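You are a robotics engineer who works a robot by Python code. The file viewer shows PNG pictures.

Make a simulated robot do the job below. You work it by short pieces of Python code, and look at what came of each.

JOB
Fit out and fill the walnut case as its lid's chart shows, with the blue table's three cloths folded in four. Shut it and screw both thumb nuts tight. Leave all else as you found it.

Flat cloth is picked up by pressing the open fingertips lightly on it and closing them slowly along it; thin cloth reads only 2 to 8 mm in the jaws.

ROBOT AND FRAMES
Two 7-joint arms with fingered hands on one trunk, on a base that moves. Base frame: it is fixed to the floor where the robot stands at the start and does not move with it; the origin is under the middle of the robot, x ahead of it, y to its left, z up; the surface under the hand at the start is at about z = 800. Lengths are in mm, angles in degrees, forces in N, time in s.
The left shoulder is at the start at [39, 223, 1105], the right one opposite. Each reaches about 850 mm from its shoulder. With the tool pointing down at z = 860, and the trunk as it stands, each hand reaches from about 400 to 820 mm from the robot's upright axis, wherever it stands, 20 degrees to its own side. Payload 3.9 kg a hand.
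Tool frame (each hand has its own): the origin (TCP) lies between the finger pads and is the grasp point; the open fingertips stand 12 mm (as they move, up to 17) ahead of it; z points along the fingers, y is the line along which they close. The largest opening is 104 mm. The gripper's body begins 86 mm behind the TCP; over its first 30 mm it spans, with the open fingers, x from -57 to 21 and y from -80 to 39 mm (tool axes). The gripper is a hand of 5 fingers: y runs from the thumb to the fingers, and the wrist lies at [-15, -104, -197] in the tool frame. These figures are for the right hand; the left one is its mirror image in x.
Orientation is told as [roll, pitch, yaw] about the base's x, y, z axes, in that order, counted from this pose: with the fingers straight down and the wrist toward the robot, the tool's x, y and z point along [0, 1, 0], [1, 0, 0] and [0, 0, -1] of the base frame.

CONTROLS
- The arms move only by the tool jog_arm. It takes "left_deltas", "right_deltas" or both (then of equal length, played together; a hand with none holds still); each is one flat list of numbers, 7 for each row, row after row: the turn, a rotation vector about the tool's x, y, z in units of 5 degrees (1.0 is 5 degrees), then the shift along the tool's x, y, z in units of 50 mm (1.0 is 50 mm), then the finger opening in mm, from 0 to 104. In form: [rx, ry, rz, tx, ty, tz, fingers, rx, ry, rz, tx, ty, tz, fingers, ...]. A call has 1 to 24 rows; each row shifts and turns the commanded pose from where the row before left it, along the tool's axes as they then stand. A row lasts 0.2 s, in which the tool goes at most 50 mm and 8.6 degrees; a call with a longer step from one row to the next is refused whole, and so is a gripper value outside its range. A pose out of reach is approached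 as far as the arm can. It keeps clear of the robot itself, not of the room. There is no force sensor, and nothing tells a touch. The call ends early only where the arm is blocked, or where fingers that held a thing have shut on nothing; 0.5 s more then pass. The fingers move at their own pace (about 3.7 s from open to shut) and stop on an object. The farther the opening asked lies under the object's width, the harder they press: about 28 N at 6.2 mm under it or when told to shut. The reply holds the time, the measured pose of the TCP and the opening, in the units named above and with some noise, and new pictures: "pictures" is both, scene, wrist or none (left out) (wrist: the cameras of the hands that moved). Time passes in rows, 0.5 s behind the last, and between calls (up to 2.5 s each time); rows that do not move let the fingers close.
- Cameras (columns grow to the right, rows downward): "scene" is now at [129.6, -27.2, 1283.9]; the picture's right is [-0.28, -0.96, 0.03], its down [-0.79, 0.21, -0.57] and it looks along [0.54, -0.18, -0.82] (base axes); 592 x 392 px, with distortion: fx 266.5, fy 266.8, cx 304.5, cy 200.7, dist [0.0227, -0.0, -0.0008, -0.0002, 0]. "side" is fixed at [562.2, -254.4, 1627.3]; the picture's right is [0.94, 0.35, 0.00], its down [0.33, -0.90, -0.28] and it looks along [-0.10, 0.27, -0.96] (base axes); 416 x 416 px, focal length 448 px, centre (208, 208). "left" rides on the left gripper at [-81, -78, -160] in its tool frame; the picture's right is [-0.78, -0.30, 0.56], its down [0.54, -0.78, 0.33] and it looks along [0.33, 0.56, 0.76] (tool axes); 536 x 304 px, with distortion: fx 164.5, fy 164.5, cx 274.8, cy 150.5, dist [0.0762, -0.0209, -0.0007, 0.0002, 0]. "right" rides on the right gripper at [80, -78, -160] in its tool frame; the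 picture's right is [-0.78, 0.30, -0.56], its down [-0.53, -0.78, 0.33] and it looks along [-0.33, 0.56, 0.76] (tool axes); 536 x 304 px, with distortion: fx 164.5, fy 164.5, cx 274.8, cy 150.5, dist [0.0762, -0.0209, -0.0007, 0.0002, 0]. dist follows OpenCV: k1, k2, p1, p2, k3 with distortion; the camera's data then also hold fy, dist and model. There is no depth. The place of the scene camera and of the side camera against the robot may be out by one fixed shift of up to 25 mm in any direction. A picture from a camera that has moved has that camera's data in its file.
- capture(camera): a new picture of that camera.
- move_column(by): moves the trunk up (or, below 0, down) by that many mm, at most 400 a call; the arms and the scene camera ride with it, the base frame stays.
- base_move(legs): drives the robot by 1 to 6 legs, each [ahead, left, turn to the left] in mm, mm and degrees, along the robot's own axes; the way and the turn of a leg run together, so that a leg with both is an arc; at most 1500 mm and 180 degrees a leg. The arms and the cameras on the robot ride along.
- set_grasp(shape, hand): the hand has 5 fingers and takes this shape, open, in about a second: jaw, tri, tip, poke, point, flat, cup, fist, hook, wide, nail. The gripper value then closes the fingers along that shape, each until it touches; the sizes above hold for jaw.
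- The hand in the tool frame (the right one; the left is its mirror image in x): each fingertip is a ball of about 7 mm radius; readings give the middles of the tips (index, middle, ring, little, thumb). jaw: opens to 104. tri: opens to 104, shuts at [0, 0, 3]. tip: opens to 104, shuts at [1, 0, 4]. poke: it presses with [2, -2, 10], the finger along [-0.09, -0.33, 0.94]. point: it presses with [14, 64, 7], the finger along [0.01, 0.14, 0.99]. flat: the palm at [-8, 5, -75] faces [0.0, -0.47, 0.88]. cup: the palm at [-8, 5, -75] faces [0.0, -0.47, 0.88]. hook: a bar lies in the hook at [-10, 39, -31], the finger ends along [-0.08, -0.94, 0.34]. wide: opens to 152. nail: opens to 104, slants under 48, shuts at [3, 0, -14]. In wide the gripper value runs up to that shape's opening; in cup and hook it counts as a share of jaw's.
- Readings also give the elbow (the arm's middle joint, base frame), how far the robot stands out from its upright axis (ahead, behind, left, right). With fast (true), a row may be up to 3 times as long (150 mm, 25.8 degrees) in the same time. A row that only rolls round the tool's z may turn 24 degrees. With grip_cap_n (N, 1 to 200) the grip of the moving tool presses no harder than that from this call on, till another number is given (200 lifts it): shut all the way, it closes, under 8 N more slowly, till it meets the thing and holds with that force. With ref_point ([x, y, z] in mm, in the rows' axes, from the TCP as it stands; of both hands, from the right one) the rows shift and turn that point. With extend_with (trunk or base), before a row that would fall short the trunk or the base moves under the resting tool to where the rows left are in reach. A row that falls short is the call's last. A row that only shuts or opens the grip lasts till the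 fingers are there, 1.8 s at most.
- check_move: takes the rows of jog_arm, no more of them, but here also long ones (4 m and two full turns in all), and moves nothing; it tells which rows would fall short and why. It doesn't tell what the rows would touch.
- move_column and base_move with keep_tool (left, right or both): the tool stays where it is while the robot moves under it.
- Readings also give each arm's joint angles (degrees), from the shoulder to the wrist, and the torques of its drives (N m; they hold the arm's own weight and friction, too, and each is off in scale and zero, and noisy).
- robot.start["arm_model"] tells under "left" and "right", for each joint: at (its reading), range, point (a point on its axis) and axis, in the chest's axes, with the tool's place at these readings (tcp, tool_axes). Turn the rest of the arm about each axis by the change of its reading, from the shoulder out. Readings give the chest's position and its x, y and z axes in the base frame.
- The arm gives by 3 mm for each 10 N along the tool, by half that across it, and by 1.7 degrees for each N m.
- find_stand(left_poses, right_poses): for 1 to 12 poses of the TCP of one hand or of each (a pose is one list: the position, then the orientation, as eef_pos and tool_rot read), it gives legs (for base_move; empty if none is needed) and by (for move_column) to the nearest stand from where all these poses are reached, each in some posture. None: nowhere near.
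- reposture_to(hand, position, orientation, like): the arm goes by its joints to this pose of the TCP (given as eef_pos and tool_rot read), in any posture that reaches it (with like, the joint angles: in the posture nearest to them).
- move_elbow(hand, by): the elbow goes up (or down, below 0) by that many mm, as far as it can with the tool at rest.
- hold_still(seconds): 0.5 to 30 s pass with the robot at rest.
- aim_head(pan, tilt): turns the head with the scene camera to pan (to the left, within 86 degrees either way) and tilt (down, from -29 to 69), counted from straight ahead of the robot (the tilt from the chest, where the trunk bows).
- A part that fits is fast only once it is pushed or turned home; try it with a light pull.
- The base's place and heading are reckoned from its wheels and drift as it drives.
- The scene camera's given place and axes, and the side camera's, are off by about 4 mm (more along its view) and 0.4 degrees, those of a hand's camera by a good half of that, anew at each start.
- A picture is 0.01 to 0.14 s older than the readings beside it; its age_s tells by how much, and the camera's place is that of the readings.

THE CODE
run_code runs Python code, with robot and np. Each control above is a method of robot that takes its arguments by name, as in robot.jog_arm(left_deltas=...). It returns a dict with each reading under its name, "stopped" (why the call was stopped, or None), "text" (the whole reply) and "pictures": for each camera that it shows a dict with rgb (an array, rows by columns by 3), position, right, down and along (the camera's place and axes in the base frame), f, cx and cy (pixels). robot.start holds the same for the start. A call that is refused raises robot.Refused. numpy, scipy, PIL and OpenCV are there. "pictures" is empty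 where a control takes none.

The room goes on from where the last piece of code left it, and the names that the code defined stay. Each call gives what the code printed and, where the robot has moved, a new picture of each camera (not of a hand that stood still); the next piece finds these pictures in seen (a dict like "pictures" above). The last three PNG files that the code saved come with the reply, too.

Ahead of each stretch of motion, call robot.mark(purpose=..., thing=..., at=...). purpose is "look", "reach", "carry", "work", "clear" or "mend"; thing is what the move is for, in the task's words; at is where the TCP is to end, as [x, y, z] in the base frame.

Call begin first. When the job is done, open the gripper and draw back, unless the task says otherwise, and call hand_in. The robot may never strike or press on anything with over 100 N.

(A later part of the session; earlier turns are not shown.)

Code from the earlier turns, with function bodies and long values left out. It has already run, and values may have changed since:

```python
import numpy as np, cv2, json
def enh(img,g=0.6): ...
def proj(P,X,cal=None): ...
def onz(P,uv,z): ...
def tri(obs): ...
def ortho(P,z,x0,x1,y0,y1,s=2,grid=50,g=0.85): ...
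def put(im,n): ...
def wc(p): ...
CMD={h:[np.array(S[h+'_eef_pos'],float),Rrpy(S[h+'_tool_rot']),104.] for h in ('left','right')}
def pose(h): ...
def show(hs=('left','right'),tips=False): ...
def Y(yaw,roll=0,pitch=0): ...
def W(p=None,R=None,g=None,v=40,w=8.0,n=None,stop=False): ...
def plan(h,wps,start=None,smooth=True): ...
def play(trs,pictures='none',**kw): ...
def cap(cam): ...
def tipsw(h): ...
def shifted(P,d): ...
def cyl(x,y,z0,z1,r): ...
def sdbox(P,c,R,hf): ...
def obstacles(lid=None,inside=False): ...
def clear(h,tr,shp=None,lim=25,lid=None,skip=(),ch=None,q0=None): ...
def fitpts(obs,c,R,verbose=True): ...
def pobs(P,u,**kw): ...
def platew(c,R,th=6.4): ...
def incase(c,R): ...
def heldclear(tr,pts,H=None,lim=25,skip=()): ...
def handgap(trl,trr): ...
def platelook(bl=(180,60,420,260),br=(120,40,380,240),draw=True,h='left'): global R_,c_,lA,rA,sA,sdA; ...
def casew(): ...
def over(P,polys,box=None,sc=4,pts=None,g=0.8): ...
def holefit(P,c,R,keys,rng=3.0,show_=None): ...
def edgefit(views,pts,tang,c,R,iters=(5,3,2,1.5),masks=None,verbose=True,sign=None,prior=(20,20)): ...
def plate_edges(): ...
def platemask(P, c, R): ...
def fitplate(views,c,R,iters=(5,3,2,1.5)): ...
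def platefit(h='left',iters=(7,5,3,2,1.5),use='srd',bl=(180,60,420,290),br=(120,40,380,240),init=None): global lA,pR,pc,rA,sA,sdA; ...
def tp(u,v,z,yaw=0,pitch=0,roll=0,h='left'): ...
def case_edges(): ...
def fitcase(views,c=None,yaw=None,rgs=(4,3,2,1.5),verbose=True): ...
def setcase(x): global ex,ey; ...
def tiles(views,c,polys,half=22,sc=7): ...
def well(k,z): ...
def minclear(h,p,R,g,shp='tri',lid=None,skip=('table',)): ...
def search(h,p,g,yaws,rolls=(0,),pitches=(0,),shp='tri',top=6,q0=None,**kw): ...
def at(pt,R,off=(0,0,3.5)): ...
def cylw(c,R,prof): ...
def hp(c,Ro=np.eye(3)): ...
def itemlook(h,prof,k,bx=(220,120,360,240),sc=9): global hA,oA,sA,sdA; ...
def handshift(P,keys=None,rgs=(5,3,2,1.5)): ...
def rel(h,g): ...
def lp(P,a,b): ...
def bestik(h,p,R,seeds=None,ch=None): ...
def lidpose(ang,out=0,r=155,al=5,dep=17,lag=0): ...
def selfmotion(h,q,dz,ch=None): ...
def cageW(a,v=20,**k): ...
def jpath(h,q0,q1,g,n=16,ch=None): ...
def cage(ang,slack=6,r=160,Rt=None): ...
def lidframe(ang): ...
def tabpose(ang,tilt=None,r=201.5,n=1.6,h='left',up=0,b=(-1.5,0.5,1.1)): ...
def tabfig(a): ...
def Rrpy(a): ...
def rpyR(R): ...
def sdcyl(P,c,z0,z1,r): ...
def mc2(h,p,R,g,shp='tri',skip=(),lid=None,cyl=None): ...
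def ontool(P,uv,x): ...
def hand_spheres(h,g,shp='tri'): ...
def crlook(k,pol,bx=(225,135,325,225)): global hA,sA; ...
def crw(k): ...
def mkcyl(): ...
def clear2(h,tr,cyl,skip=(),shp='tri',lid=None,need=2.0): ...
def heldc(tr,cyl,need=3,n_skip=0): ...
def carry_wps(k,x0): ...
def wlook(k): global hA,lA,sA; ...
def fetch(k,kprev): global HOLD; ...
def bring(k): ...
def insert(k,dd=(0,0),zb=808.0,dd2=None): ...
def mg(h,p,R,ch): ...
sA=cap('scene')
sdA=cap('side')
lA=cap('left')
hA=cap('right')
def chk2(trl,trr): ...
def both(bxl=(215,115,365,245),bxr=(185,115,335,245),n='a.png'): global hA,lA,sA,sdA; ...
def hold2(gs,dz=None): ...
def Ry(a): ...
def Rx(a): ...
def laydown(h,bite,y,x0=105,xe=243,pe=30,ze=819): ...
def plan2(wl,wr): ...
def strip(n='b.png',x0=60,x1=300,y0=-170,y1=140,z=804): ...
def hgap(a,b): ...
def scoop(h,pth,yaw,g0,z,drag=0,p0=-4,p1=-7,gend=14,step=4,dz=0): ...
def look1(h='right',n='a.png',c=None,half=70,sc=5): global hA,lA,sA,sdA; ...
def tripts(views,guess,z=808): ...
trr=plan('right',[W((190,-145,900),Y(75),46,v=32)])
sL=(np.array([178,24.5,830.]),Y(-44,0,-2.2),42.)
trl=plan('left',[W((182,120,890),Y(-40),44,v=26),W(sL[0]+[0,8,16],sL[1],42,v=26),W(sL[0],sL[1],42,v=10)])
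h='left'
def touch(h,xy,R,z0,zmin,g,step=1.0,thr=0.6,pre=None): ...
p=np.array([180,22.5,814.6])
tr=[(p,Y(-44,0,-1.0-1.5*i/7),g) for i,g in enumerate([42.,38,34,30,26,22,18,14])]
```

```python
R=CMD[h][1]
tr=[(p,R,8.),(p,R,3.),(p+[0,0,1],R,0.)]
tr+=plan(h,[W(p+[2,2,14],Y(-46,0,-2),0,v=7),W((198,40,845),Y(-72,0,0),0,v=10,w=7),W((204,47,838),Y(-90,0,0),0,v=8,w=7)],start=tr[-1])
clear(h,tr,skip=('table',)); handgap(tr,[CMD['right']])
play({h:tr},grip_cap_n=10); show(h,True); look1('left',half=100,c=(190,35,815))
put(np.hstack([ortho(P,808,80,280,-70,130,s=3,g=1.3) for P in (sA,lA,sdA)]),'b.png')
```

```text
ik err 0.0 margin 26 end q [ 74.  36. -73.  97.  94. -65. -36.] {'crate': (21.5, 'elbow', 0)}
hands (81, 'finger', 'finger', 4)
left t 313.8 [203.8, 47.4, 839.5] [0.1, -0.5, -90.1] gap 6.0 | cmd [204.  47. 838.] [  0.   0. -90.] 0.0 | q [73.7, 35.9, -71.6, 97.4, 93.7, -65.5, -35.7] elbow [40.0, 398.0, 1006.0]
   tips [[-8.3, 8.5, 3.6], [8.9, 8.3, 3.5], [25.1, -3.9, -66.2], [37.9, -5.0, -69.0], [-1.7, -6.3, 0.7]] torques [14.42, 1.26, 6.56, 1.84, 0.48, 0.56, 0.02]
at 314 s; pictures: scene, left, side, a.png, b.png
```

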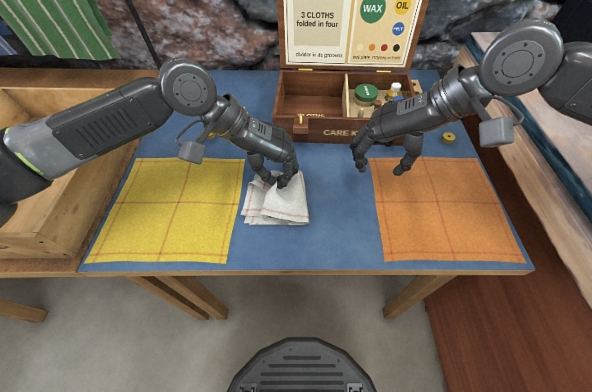

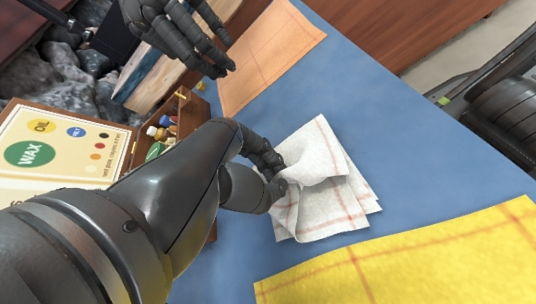

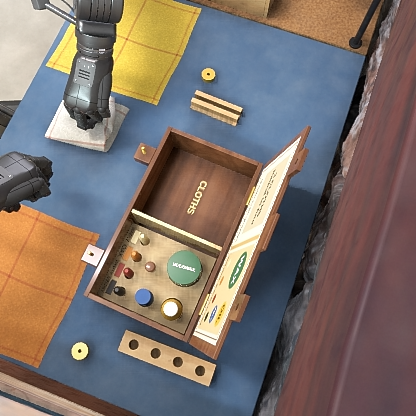

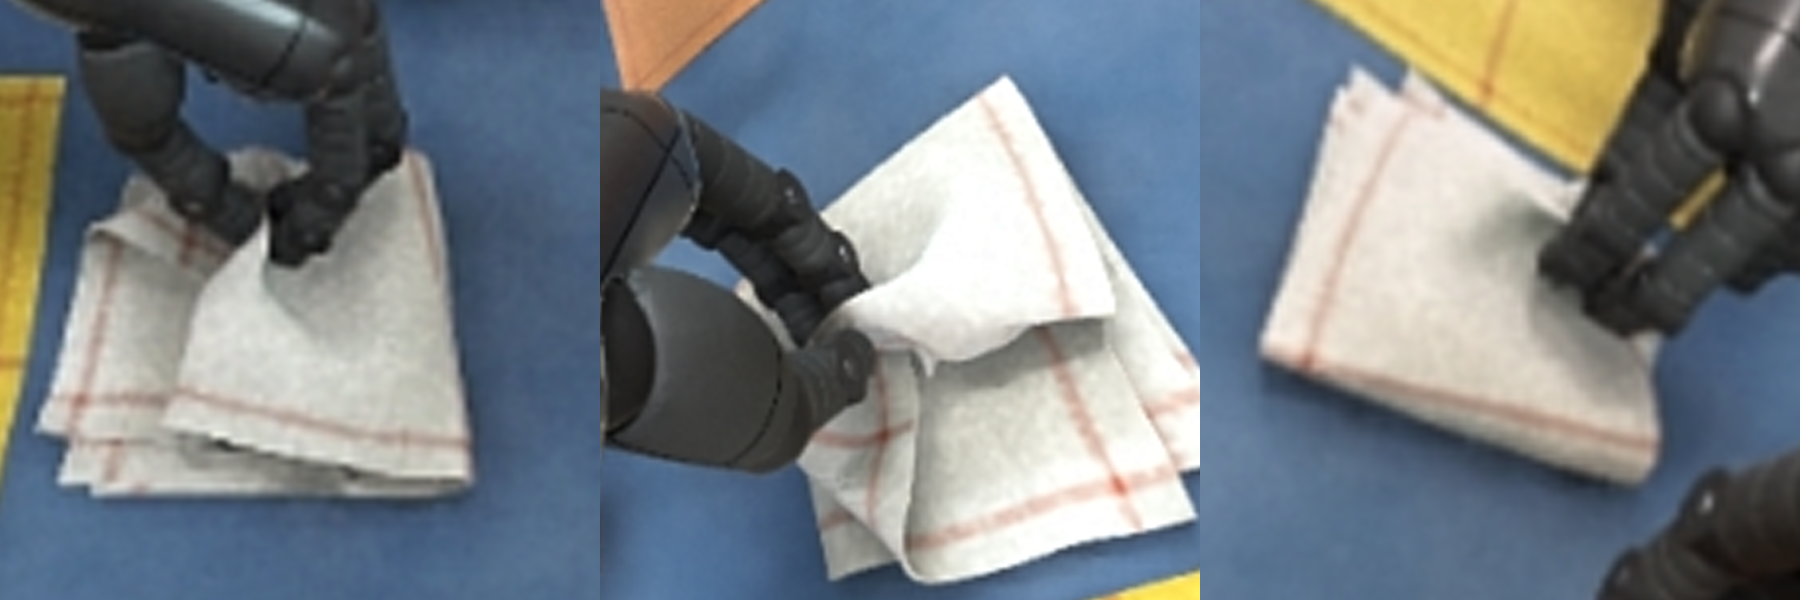

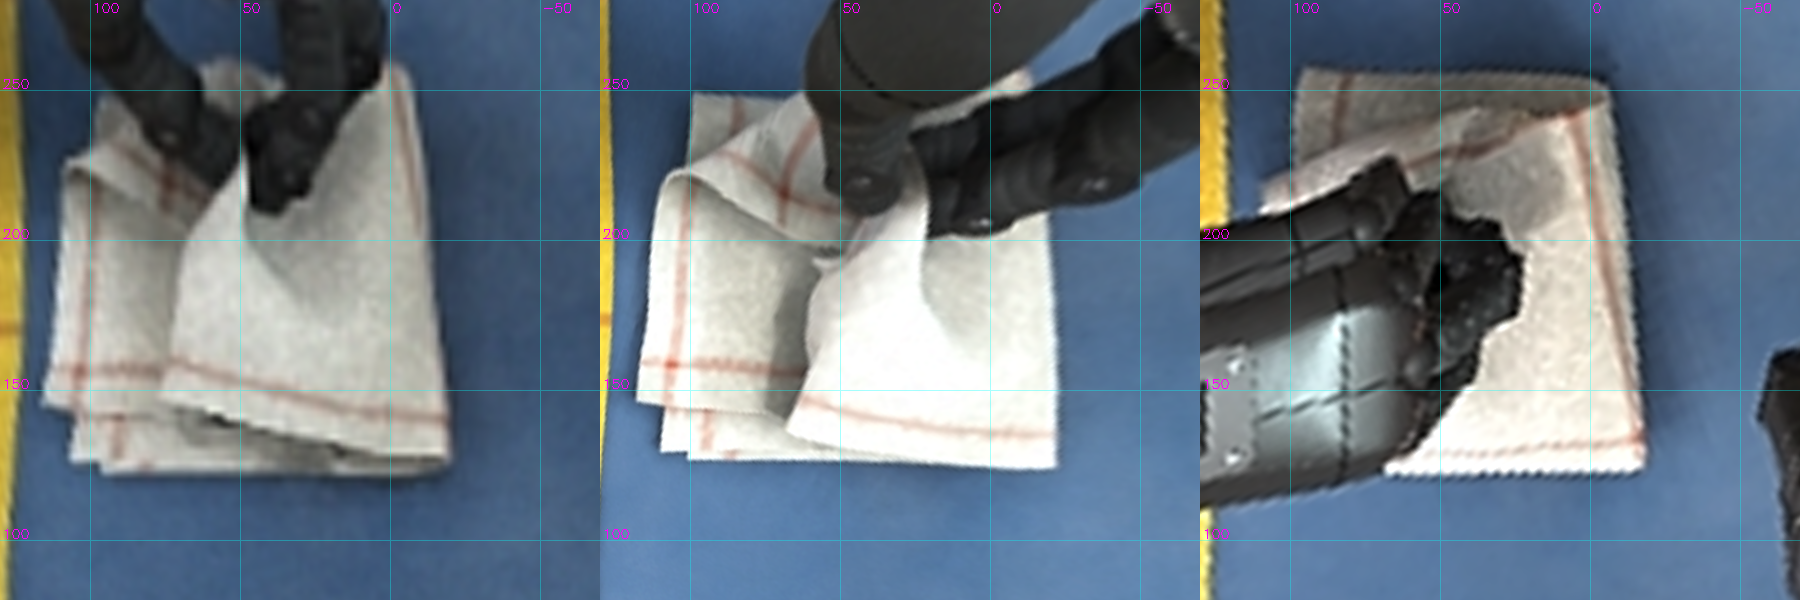

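```python
tr=plan(h,[W((207,36,860),Y(-88,0,24),0,v=8,w=6)])
clear(h,tr,skip=('table',)); handgap(tr,[CMD['right']])
play({h:tr}); show(h,True); look1('left',half=100,c=(190,35,815))
put(np.hstack([ortho(P,808,80,280,-70,130,s=3,g=1.3) for P in (sA,lA,sdA)]),'b.png')
```

```text
ik err 0.0 margin 32 end q [ 87.  22. -82.  91.  86. -83. -20.] {}
hands (57, 'finger', 'finger', 5)
left t 315.5 [206.4, 36.3, 861.4] [0.2, 23.9, -87.9] gap 6.0 | cmd [207.  36. 860.] [  0.  24. -88.] 0.0 | q [86.2, 22.0, -80.4, 91.5, 85.4, -83.6, -19.7] elbow [89.0, 326.0, 1056.0]
   tips [[-8.3, 8.5, 3.6], [8.9, 8.3, 3.5], [25.1, -3.9, -66.2], [37.9, -5.0, -69.0], [0.5, -6.0, 0.5]] torques [16.38, -0.23, 6.54, 1.07, 0.21, 0.27, -0.04]
at 316 s; pictures: scene, left, side, a.png, b.png
```

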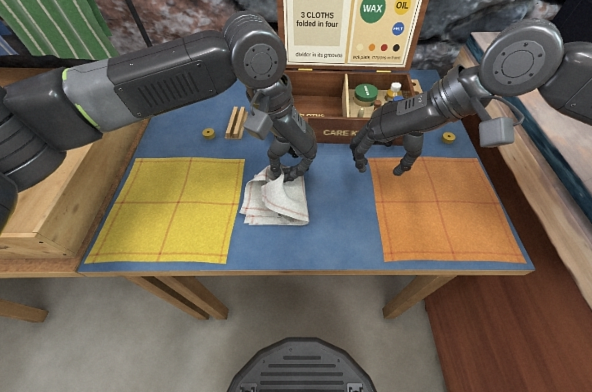

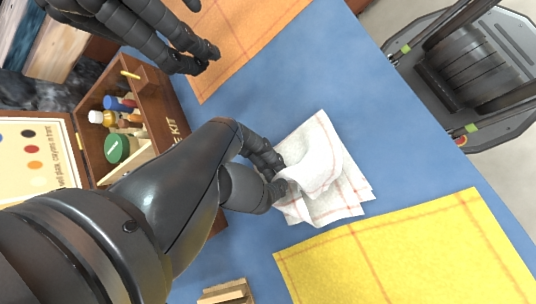

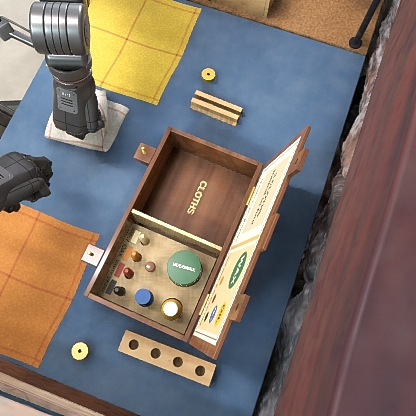

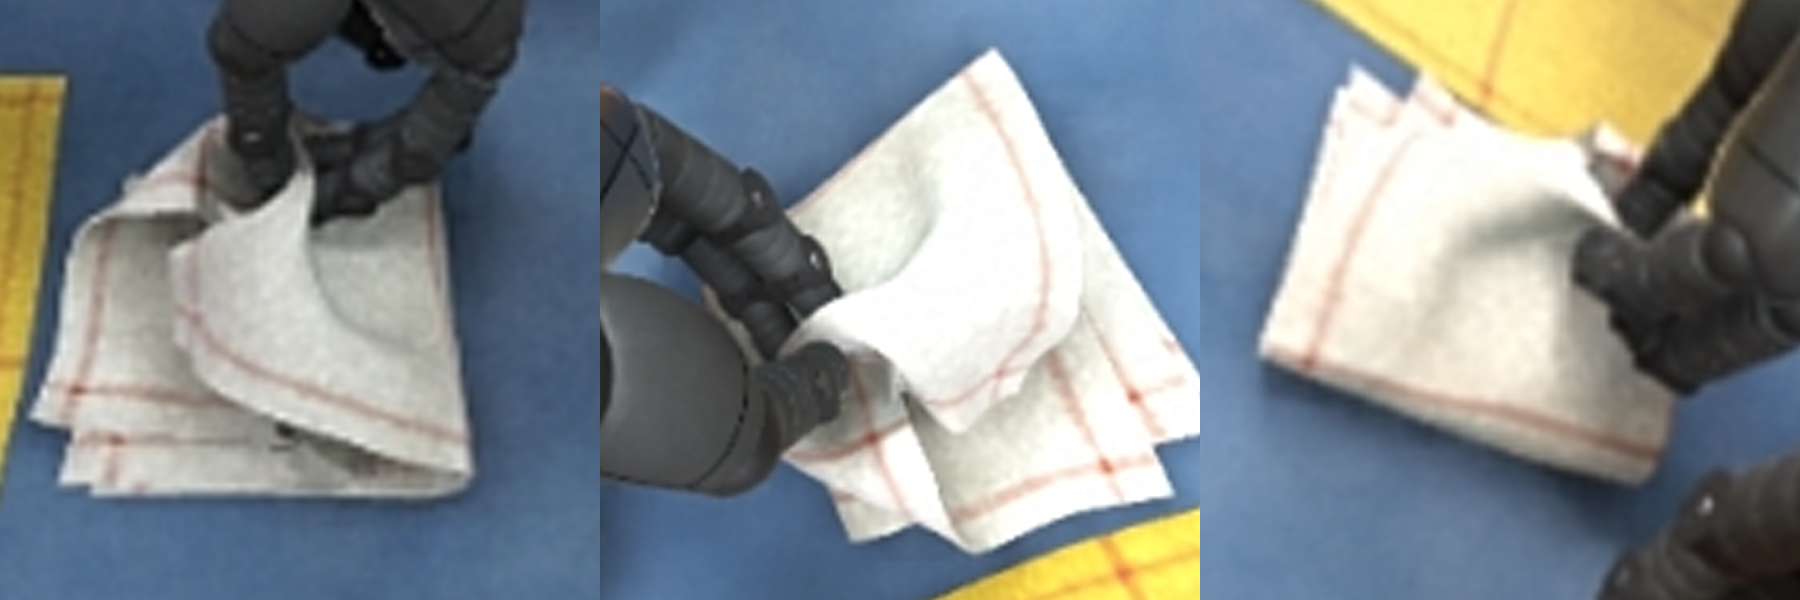

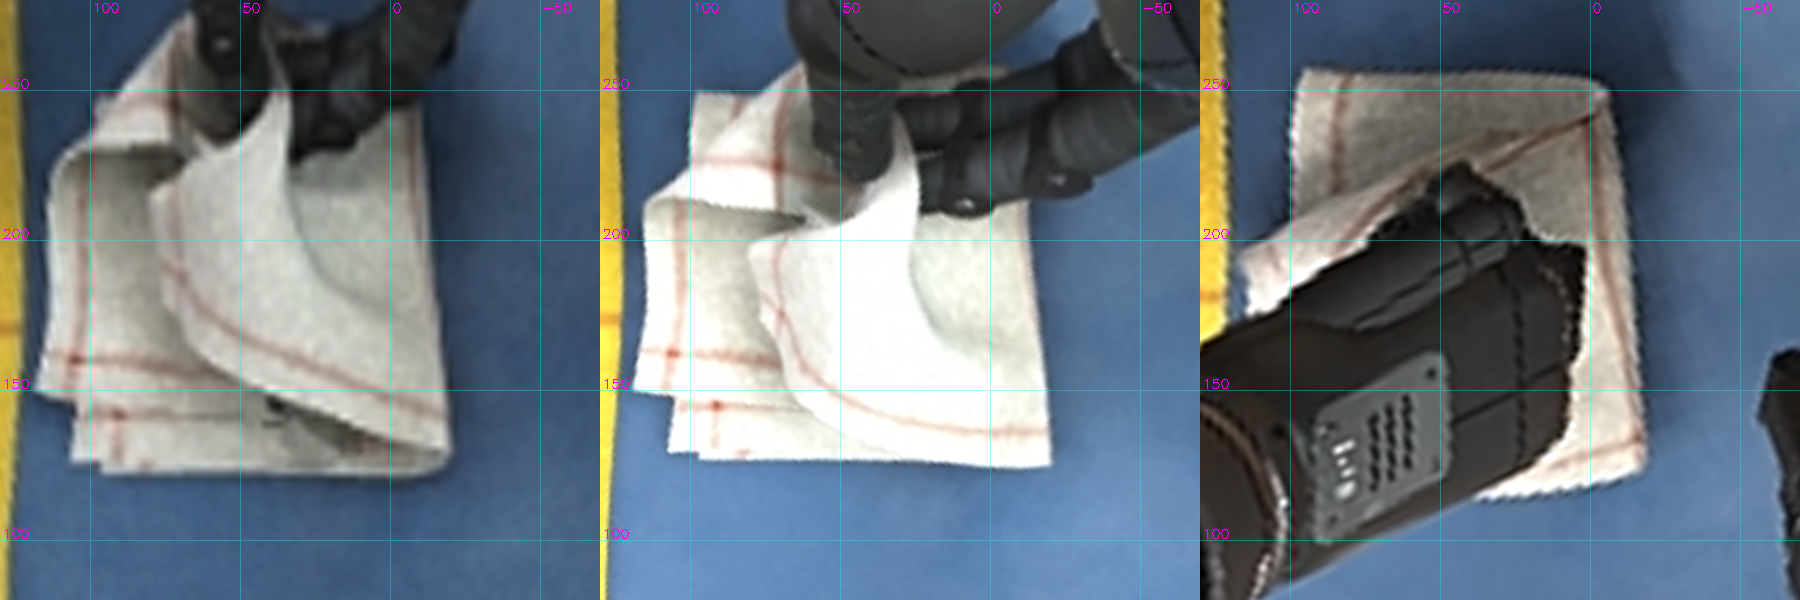

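```python
p=CMD[h][0].copy(); R=CMD[h][1]
tr=[(p+[3,2,0],R,0.),(p+[6,4,-1],R,6.),(p+[8,6,-1],R,12.),(p+[8,8,2],R,18.),(p+[8,10,8],R,24.),(p+[8,13,18],R,30.)]
tr+=plan(h,[W((210,80,900),Y(-75,0,10),40,v=18),W((200,135,905),Y(-55,0,0),46,v=22)],start=tr[-1])
clear(h,tr,skip=('table',)); handgap(tr,[CMD['right']])
robot.mark(purpose='clear',thing='grey cloth',at=[200,135,905])
play({h:tr}); show(h); look1('left',half=100,c=(190,35,815))
put(np.hstack([ortho(P,808,80,280,-70,130,s=3,g=1.3) for P in (sA,lA,sdA)]),'b.png')
```

```text
ik err 0.0 margin 28 end q [ 82.  55. -74. 116.  82. -61.   5.] {}
hands (59, 'finger', 'finger', 0)
left t 318.8 [199.6, 134.9, 905.8] [-0.2, 0.0, -55.1] gap 45.3 | cmd [200. 135. 905.] [  0.   0. -55.] 46.0 | q [78.1, 53.9, -68.2, 115.7, 80.9, -64.0, 4.8] elbow [-18.0, 475.0, 1049.0]
at 319 s; pictures: scene, left, side, a.png, b.png
```

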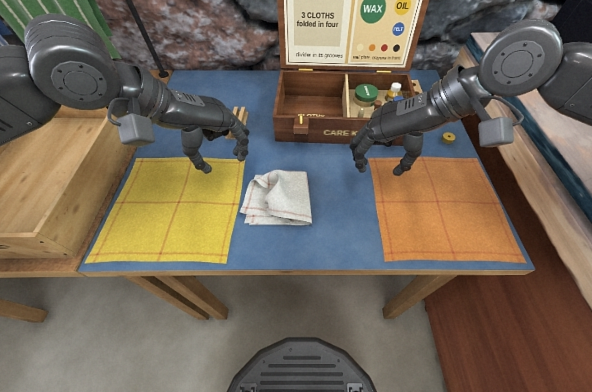

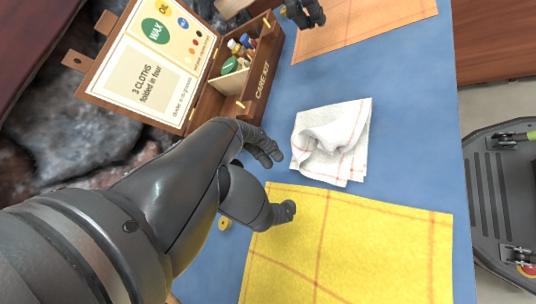

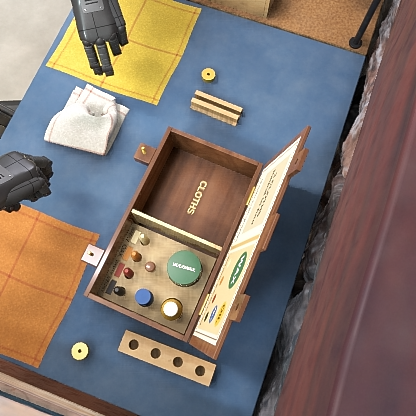

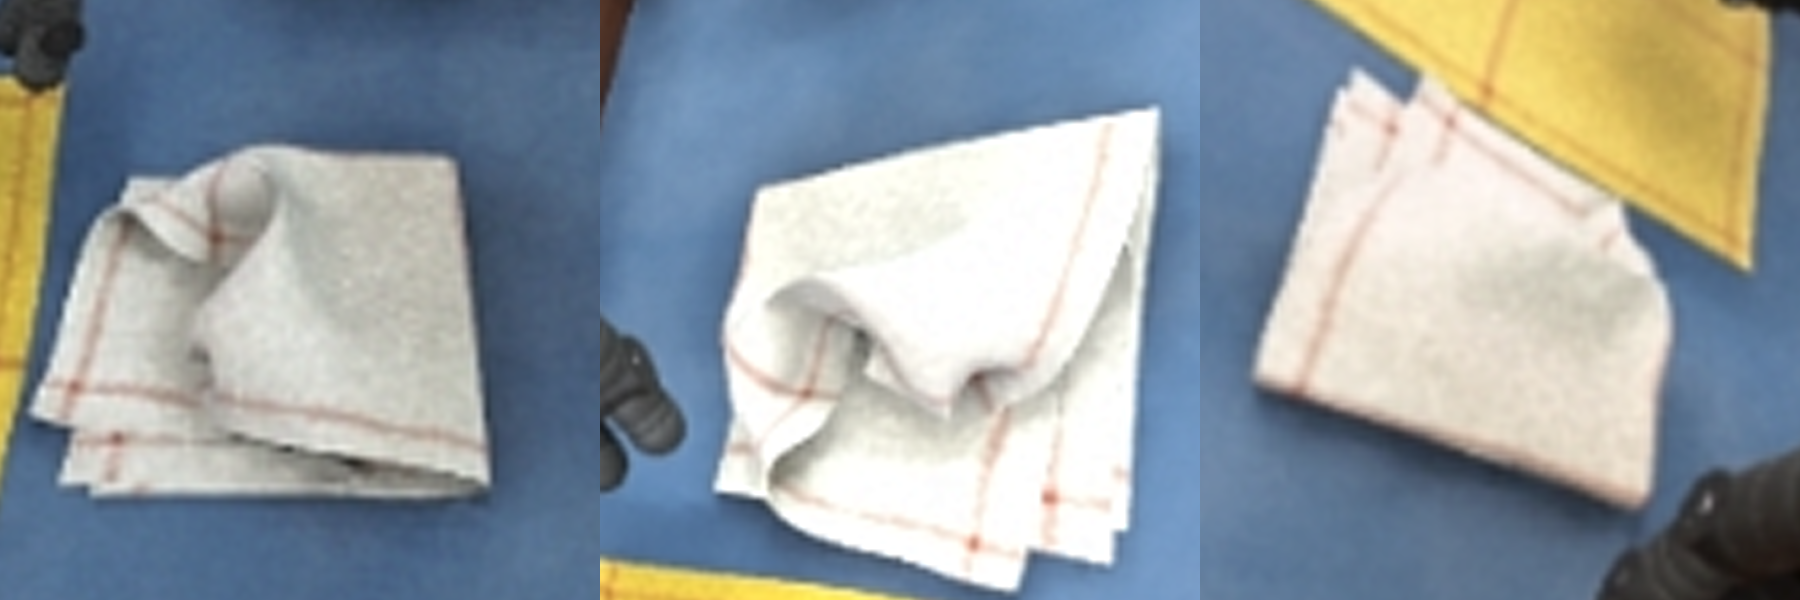

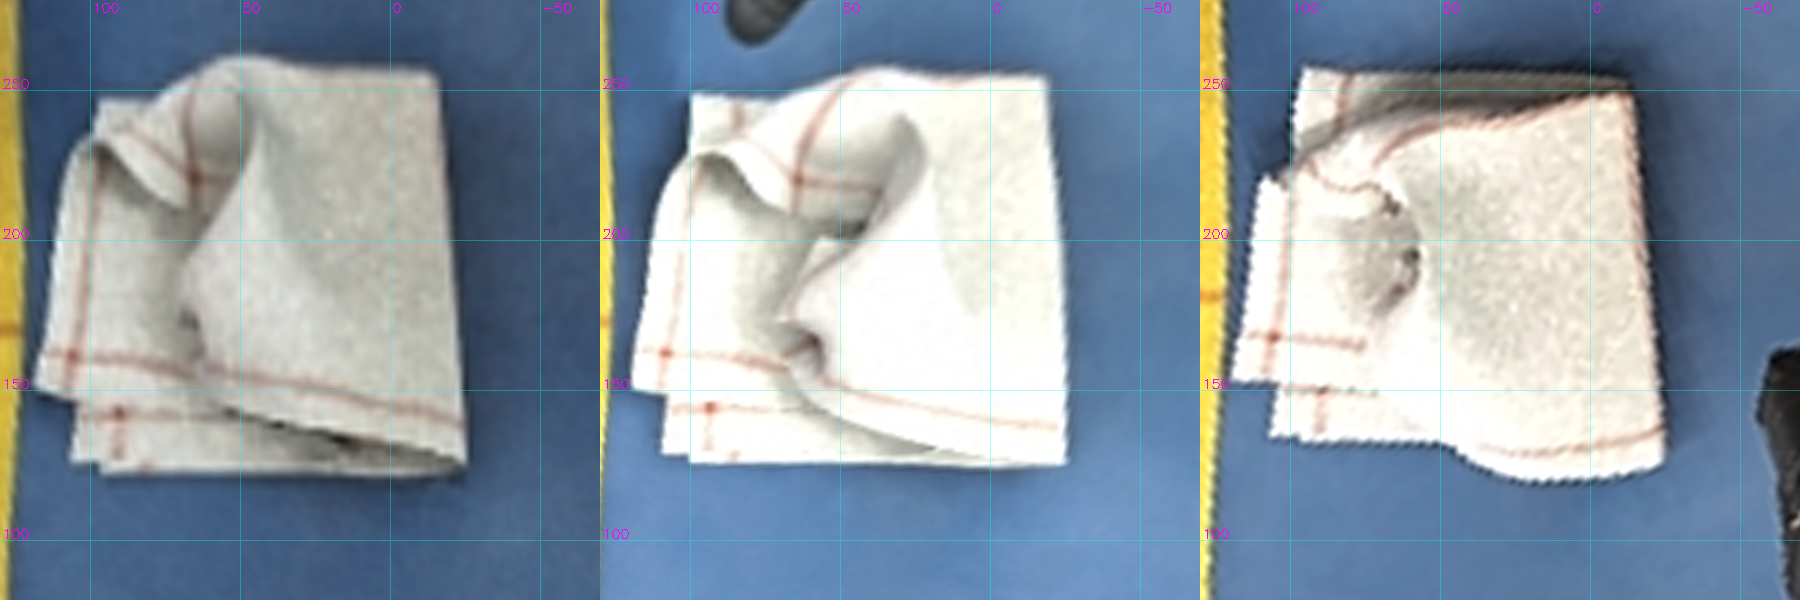

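```python
h='right'
def tipz(g,ft=(4.1,2.6)): return ft
def scoop2(pf,yaw,g,zf,zt):
    """pose with the finger centres at pf(x,y), height zf, and the thumb centre at height zt"""
    o=g/2+7.3; d=np.array([np.cos(np.radians(yaw)),np.sin(np.radians(yaw)),0])
    s=(zf-zt+1.5)/(2*o); pt=-np.degrees(np.arcsin(s)); R=Y(yaw,0,pt)
    return (np.array([pf[0],pf[1],zf])-R@np.array([0,o,4.1]),R,float(g))
PF=(184,27.5); s0=scoop2(PF,94,45,810.6,806.8); print(s0[0],rpyR(s0[1]))
trl=plan('left',[W((185,250,925),Y(-35),46,v=26)])
trr=plan(h,[W((188,-50,868),Y(88,0,-2),45,v=24),W(s0[0]+[0,-2,24],s0[1],45,v=20),W(s0[0]+[0,0,4],s0[1],45,v=7)])
handgap(trl,trr); clear('left',trl,skip=('table',)); clear(h,trr,skip=('table',))
if min(hgap(trl[min(i,len(trl)-1)],t)[0] for i,t in enumerate(trr))>20:
    robot.mark(purpose='reach',thing='grey cloth folded in four, by its crease',at=[float(x) for x in s0[0]])
    play({'left':trl,h:trr}); show(h,True); print(tipsw(h)); look1(h,half=80,c=(185,10,812))
```

```text
[186.1  -2.5 812. ] [-0.  -5.1 94. ]
hands (174, 'finger', 'finger', 0)
ik err 0.0 margin 22 end q [ 77.  73. -65. 122.  80. -63.  14.] {}
ik err 0.0 margin 35 end q [ 77.  32. -82.  96.  99. -54. -40.] {}
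right t 322.3 [186.2, -2.9, 816.2] [-0.1, -5.2, 93.9] gap 44.7 | cmd [186.1  -2.5 816. ] [-0.  -5.1 94. ] 45.0 | q [77.2, 32.6, -82.6, 96.3, 99.5, -53.8, -39.9] elbow [52.0, -384.0, 1015.0]
   tips [[9.2, 29.6, 3.1], [-9.1, 30.3, 3.5], [-24.3, -7.3, -55.1], [-36.5, -8.7, -61.7], [-0.1, -30.3, 2.6]] torques [13.34, 1.29, 9.17, 2.3, 0.64, 0.56, -0.09]
[[175.   26.2 815.8]
 [193.2  28.1 815.5]
 [211.2 -13.5 870.5]
 [223.5 -14.7 876.9]
 [188.3 -32.8 810.9]]
at 322 s; pictures: scene, right, left, side, a.png
```

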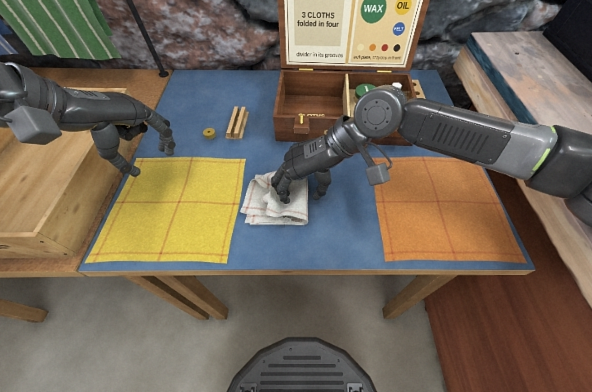

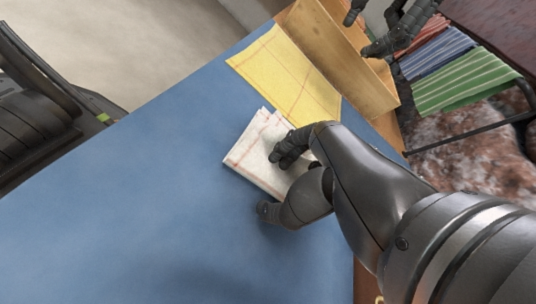

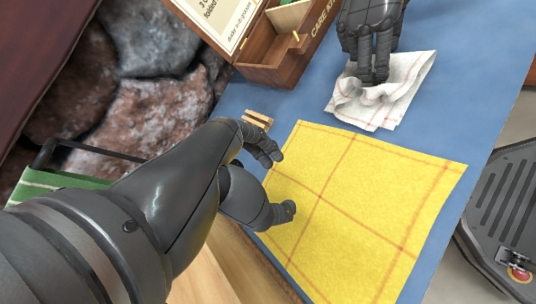

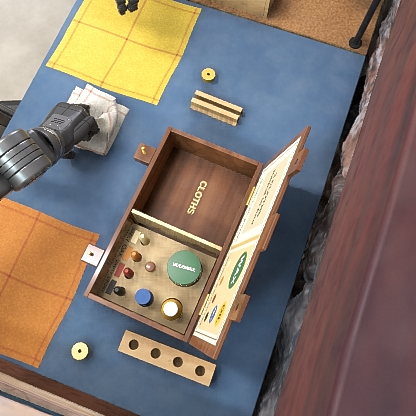

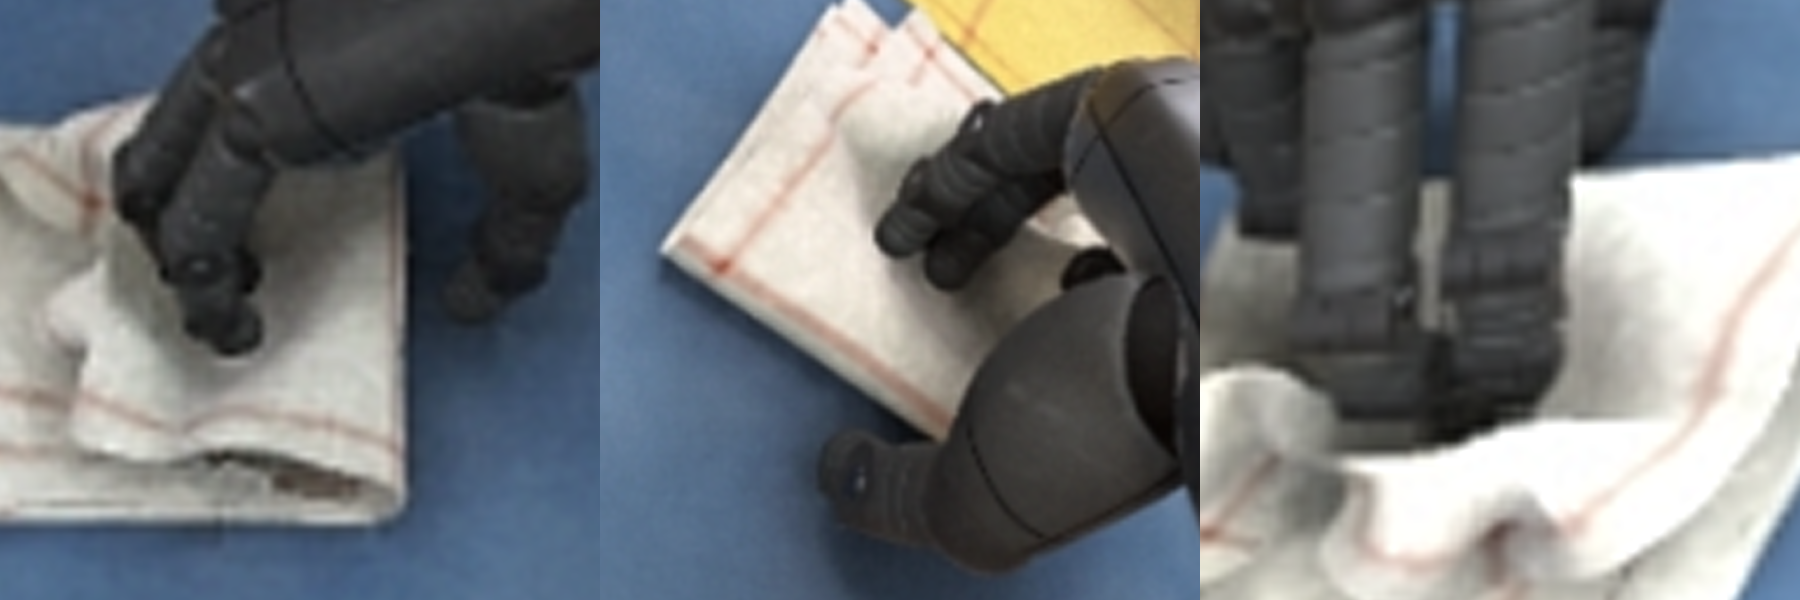

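```python
robot.mark(purpose='work',thing='grey cloth, gather all four layers at the crease',at=[185,13,812])
s0=scoop2(PF,94,45,809.9,807.0)
play({h:[(s0[0]+[0,0,2],s0[1],45.),s0]},grip_cap_n=12); print(pose(h)[0],CMD[h][0]); print(tipsw(h))
gs=[41,37,33,29,25,21,17]
tr=[scoop2(PF,94,g,809.9+0.7*(i+1)/7,807.0+0.5*(i+1)/7) for i,g in enumerate(gs)]
play({h:tr}); show(h,True); print(tipsw(h)); look1(h,half=80,c=(185,10,812))
```

```text
[186.3  -2.8 814.4] [186.1  -2.4 811.8]
[[175.1  26.3 813.4]
 [193.4  28.2 813. ]
 [211.3 -12.3 868.9]
 [223.6 -13.3 875.3]
 [188.4 -32.8 809.7]]
right t 325.0 [185.4, 10.8, 812.9] [-0.1, -8.5, 93.8] gap 13.8 | cmd [185.1  11.3 812.4] [ 0.  -8.4 94. ] 17.0 | q [74.9, 31.7, -81.3, 95.5, 100.4, -51.7, -41.7] elbow [51.0, -380.0, 1004.0]
   tips [[8.4, 9.6, 2.8], [-8.3, 10.2, 2.5], [-23.9, -4.7, -65.6], [-36.4, -5.8, -69.8], [0.7, -6.8, 0.2]] torques [13.45, 0.84, 8.58, 2.55, 0.62, 0.72, -0.03]
[[176.4  20.1 811.5]
 [193.   21.8 811.9]
 [210.1  -1.9 877.1]
 [222.7  -2.8 881.1]
 [185.1   4.1 811.7]]
at 326 s; pictures: scene, right, side, a.png
```

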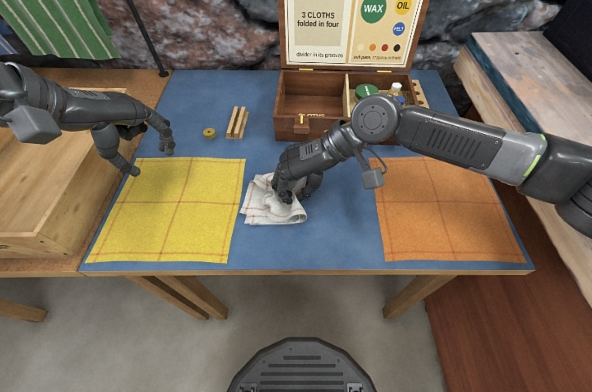

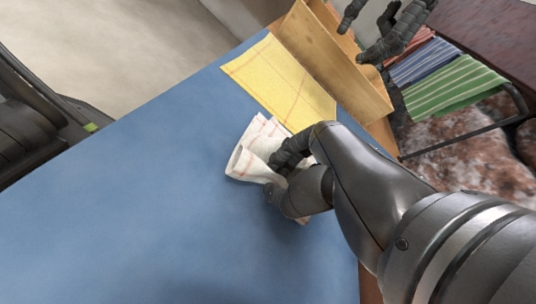

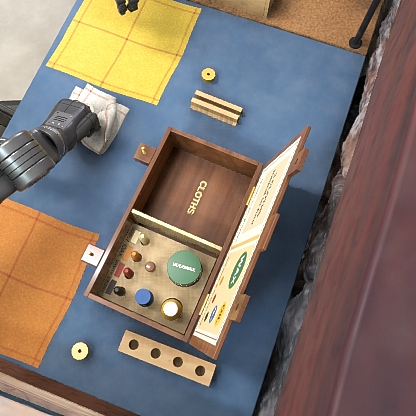

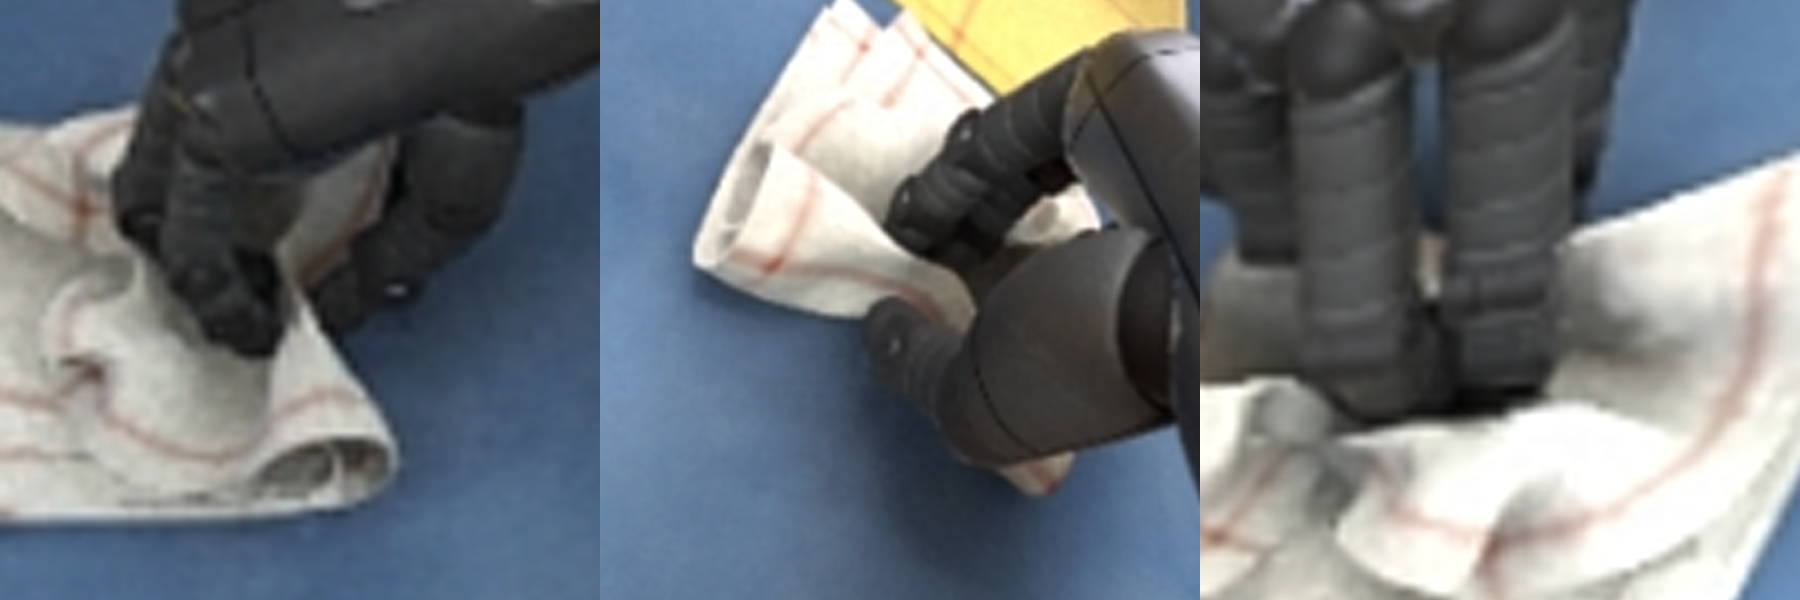

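```python
p=CMD[h][0].copy(); R=CMD[h][1]
tr=[(p,R,11.),(p,R,5.),(p+[0,0,0.5],R,0.),(p+[0,0,1.5],R,0.)]
tr+=plan(h,[W(p+[0,0,18],Y(94,0,-6),0,v=7),W((187,22,880),Y(92,0,-3),0,v=15),W((195,45,935),Y(85,0,0),0,v=18),W((215,35,975),Y(65,0,0),0,v=18,w=6)],start=tr[-1])
clear(h,tr,skip=('table',)); handgap([CMD['left']],tr)
robot.mark(purpose='carry',thing='grey cloth folded in four',at=[215,35,975])
play({h:tr},grip_cap_n=12); show(h,True); look1(h,half=110,c=(212,35,915))
```

```text
ik err 0.0 margin 45 end q [100.  26. -83.  99.  89. -62.  10.] {}
hands (122, 'finger', 'finger', 13)
right t 329.9 [215.6, 34.3, 974.5] [0.1, 0.1, 65.2] gap 4.2 | cmd [215.  35. 975.] [ 0.  0. 65.] 0.0 | q [99.6, 25.9, -82.5, 99.4, 89.0, -61.9, 9.9] elbow [82.0, -350.0, 1126.9]
   tips [[9.6, 7.0, 2.8], [-8.3, 7.7, 2.9], [-26.5, -3.6, -65.8], [-36.4, -5.8, -69.8], [0.4, -8.2, 1.7]] torques [14.71, -0.36, 9.78, -0.88, 0.15, 0.7, -0.08]
at 331 s; pictures: scene, right, side, a.png
```

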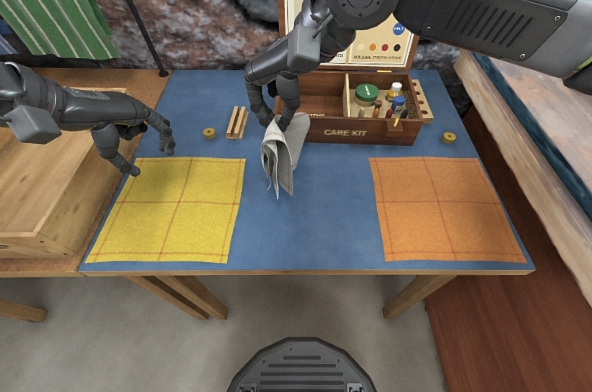

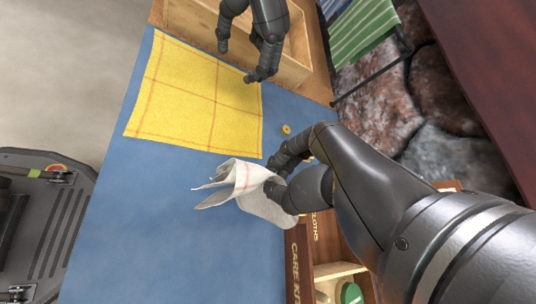

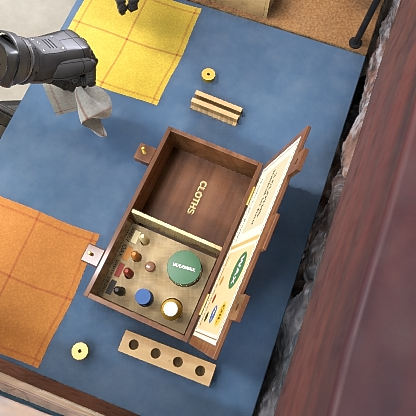

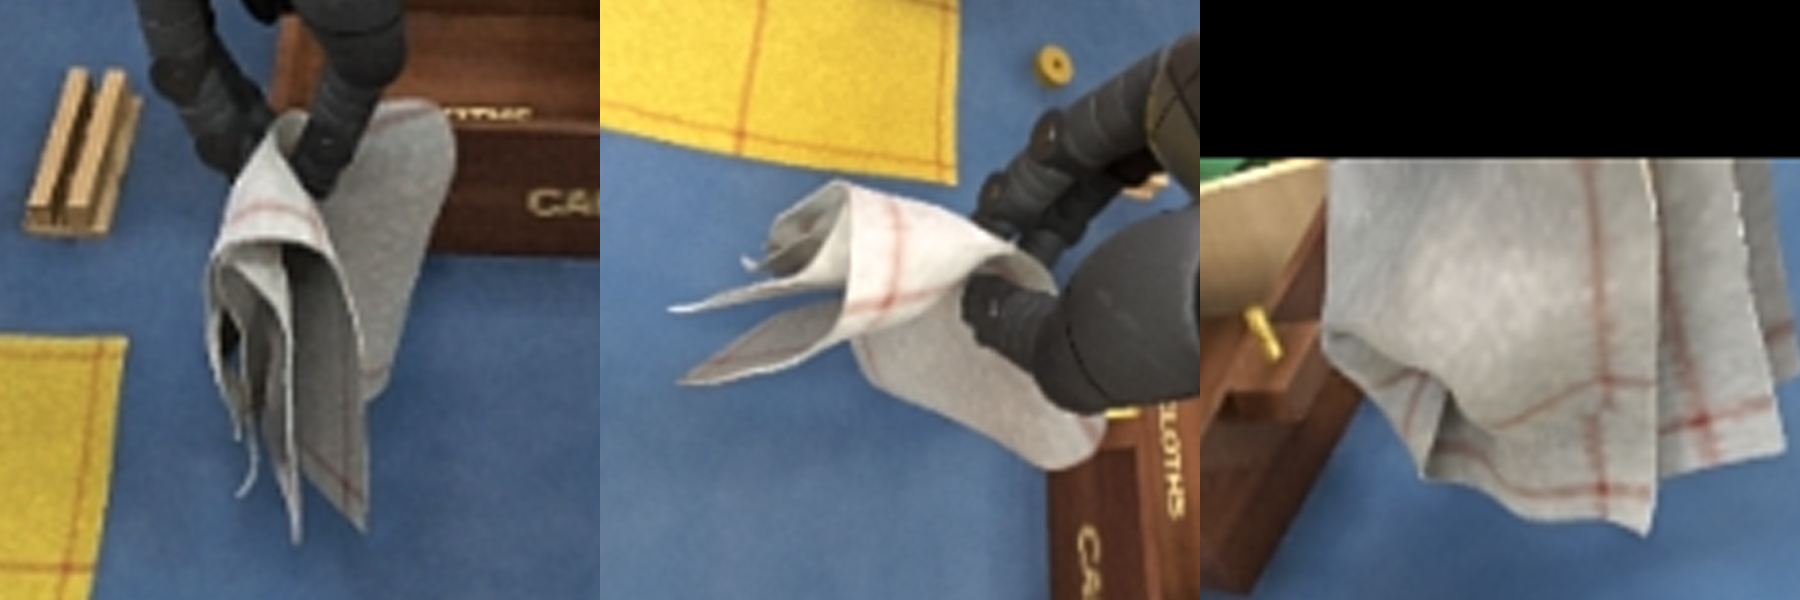

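```python
LK={}
def look2(c,half=80,n='a.png',cams=('scene','right','left','side'),fresh=True,g=1.15,S=470):
    global lA,hA,sA,sdA
    if fresh: lA=cap('left'); hA=cap('right'); sA=cap('scene'); sdA=cap('side')
    D={'scene':sA,'right':hA,'left':lA,'side':sdA}; c=np.array(c,float); ims=[]; LK.clear(); LK['S']=S
    for i,k in enumerate(cams):
        P=D[k]; uv=proj(P,[c])[0]; d=np.linalg.norm(c-np.array(P['position'])); r=half*P['f']/d
        M=np.array([[2*r/S,0,uv[0]-r-0.5],[0,2*r/S,uv[1]-r-0.5]]); LK[i]=(P,M)
        im=cv2.warpAffine(enh(P['rgb'],g),M,(S,S),flags=cv2.INTER_CUBIC|cv2.WARP_INVERSE_MAP); ims.append(im)
    put(np.hstack(ims),n)
def LT(*pts):
    ob=[]
    for x,y in pts:
        i=int(x//LK['S']); P,M=LK[i]; ob.append((P,M@np.array([x-i*LK['S'],y,1.])+0.5))
    return tri(ob)
def LZ(pt,z):
    x,y=pt; i=int(x//LK['S']); P,M=LK[i]; return onz(P,M@np.array([x-i*LK['S'],y,1.])+0.5,z)
look2((212,35,915),110,cams=('scene','right','left'),fresh=False,S=600)
for nm,a in (('L1 corner',[(365,530),(680,382)]),('L2',[(297,543),(670,310)]),('L3',[(238,497),(745,262)]),('crest near',[(270,242),(850,260)])):
    print(nm,LT(*a))
look2((212,35,915),110,'b.png',cams=('side','left'),fresh=False,S=800)
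```

```text
L1 corner (array([154.5,  13.4, 856.7]), np.float64(0.22811083608615945))
L2 (array([147.8,  37.9, 858.4]), np.float64(0.40649015509995934))
L3 (array([173.7,  60.1, 850.2]), np.float64(0.5581547868473535))
crest near (array([166.8,  33.3, 983.6]), np.float64(2.0748433895798257))
at 331 s; pictures: a.png, b.png
```

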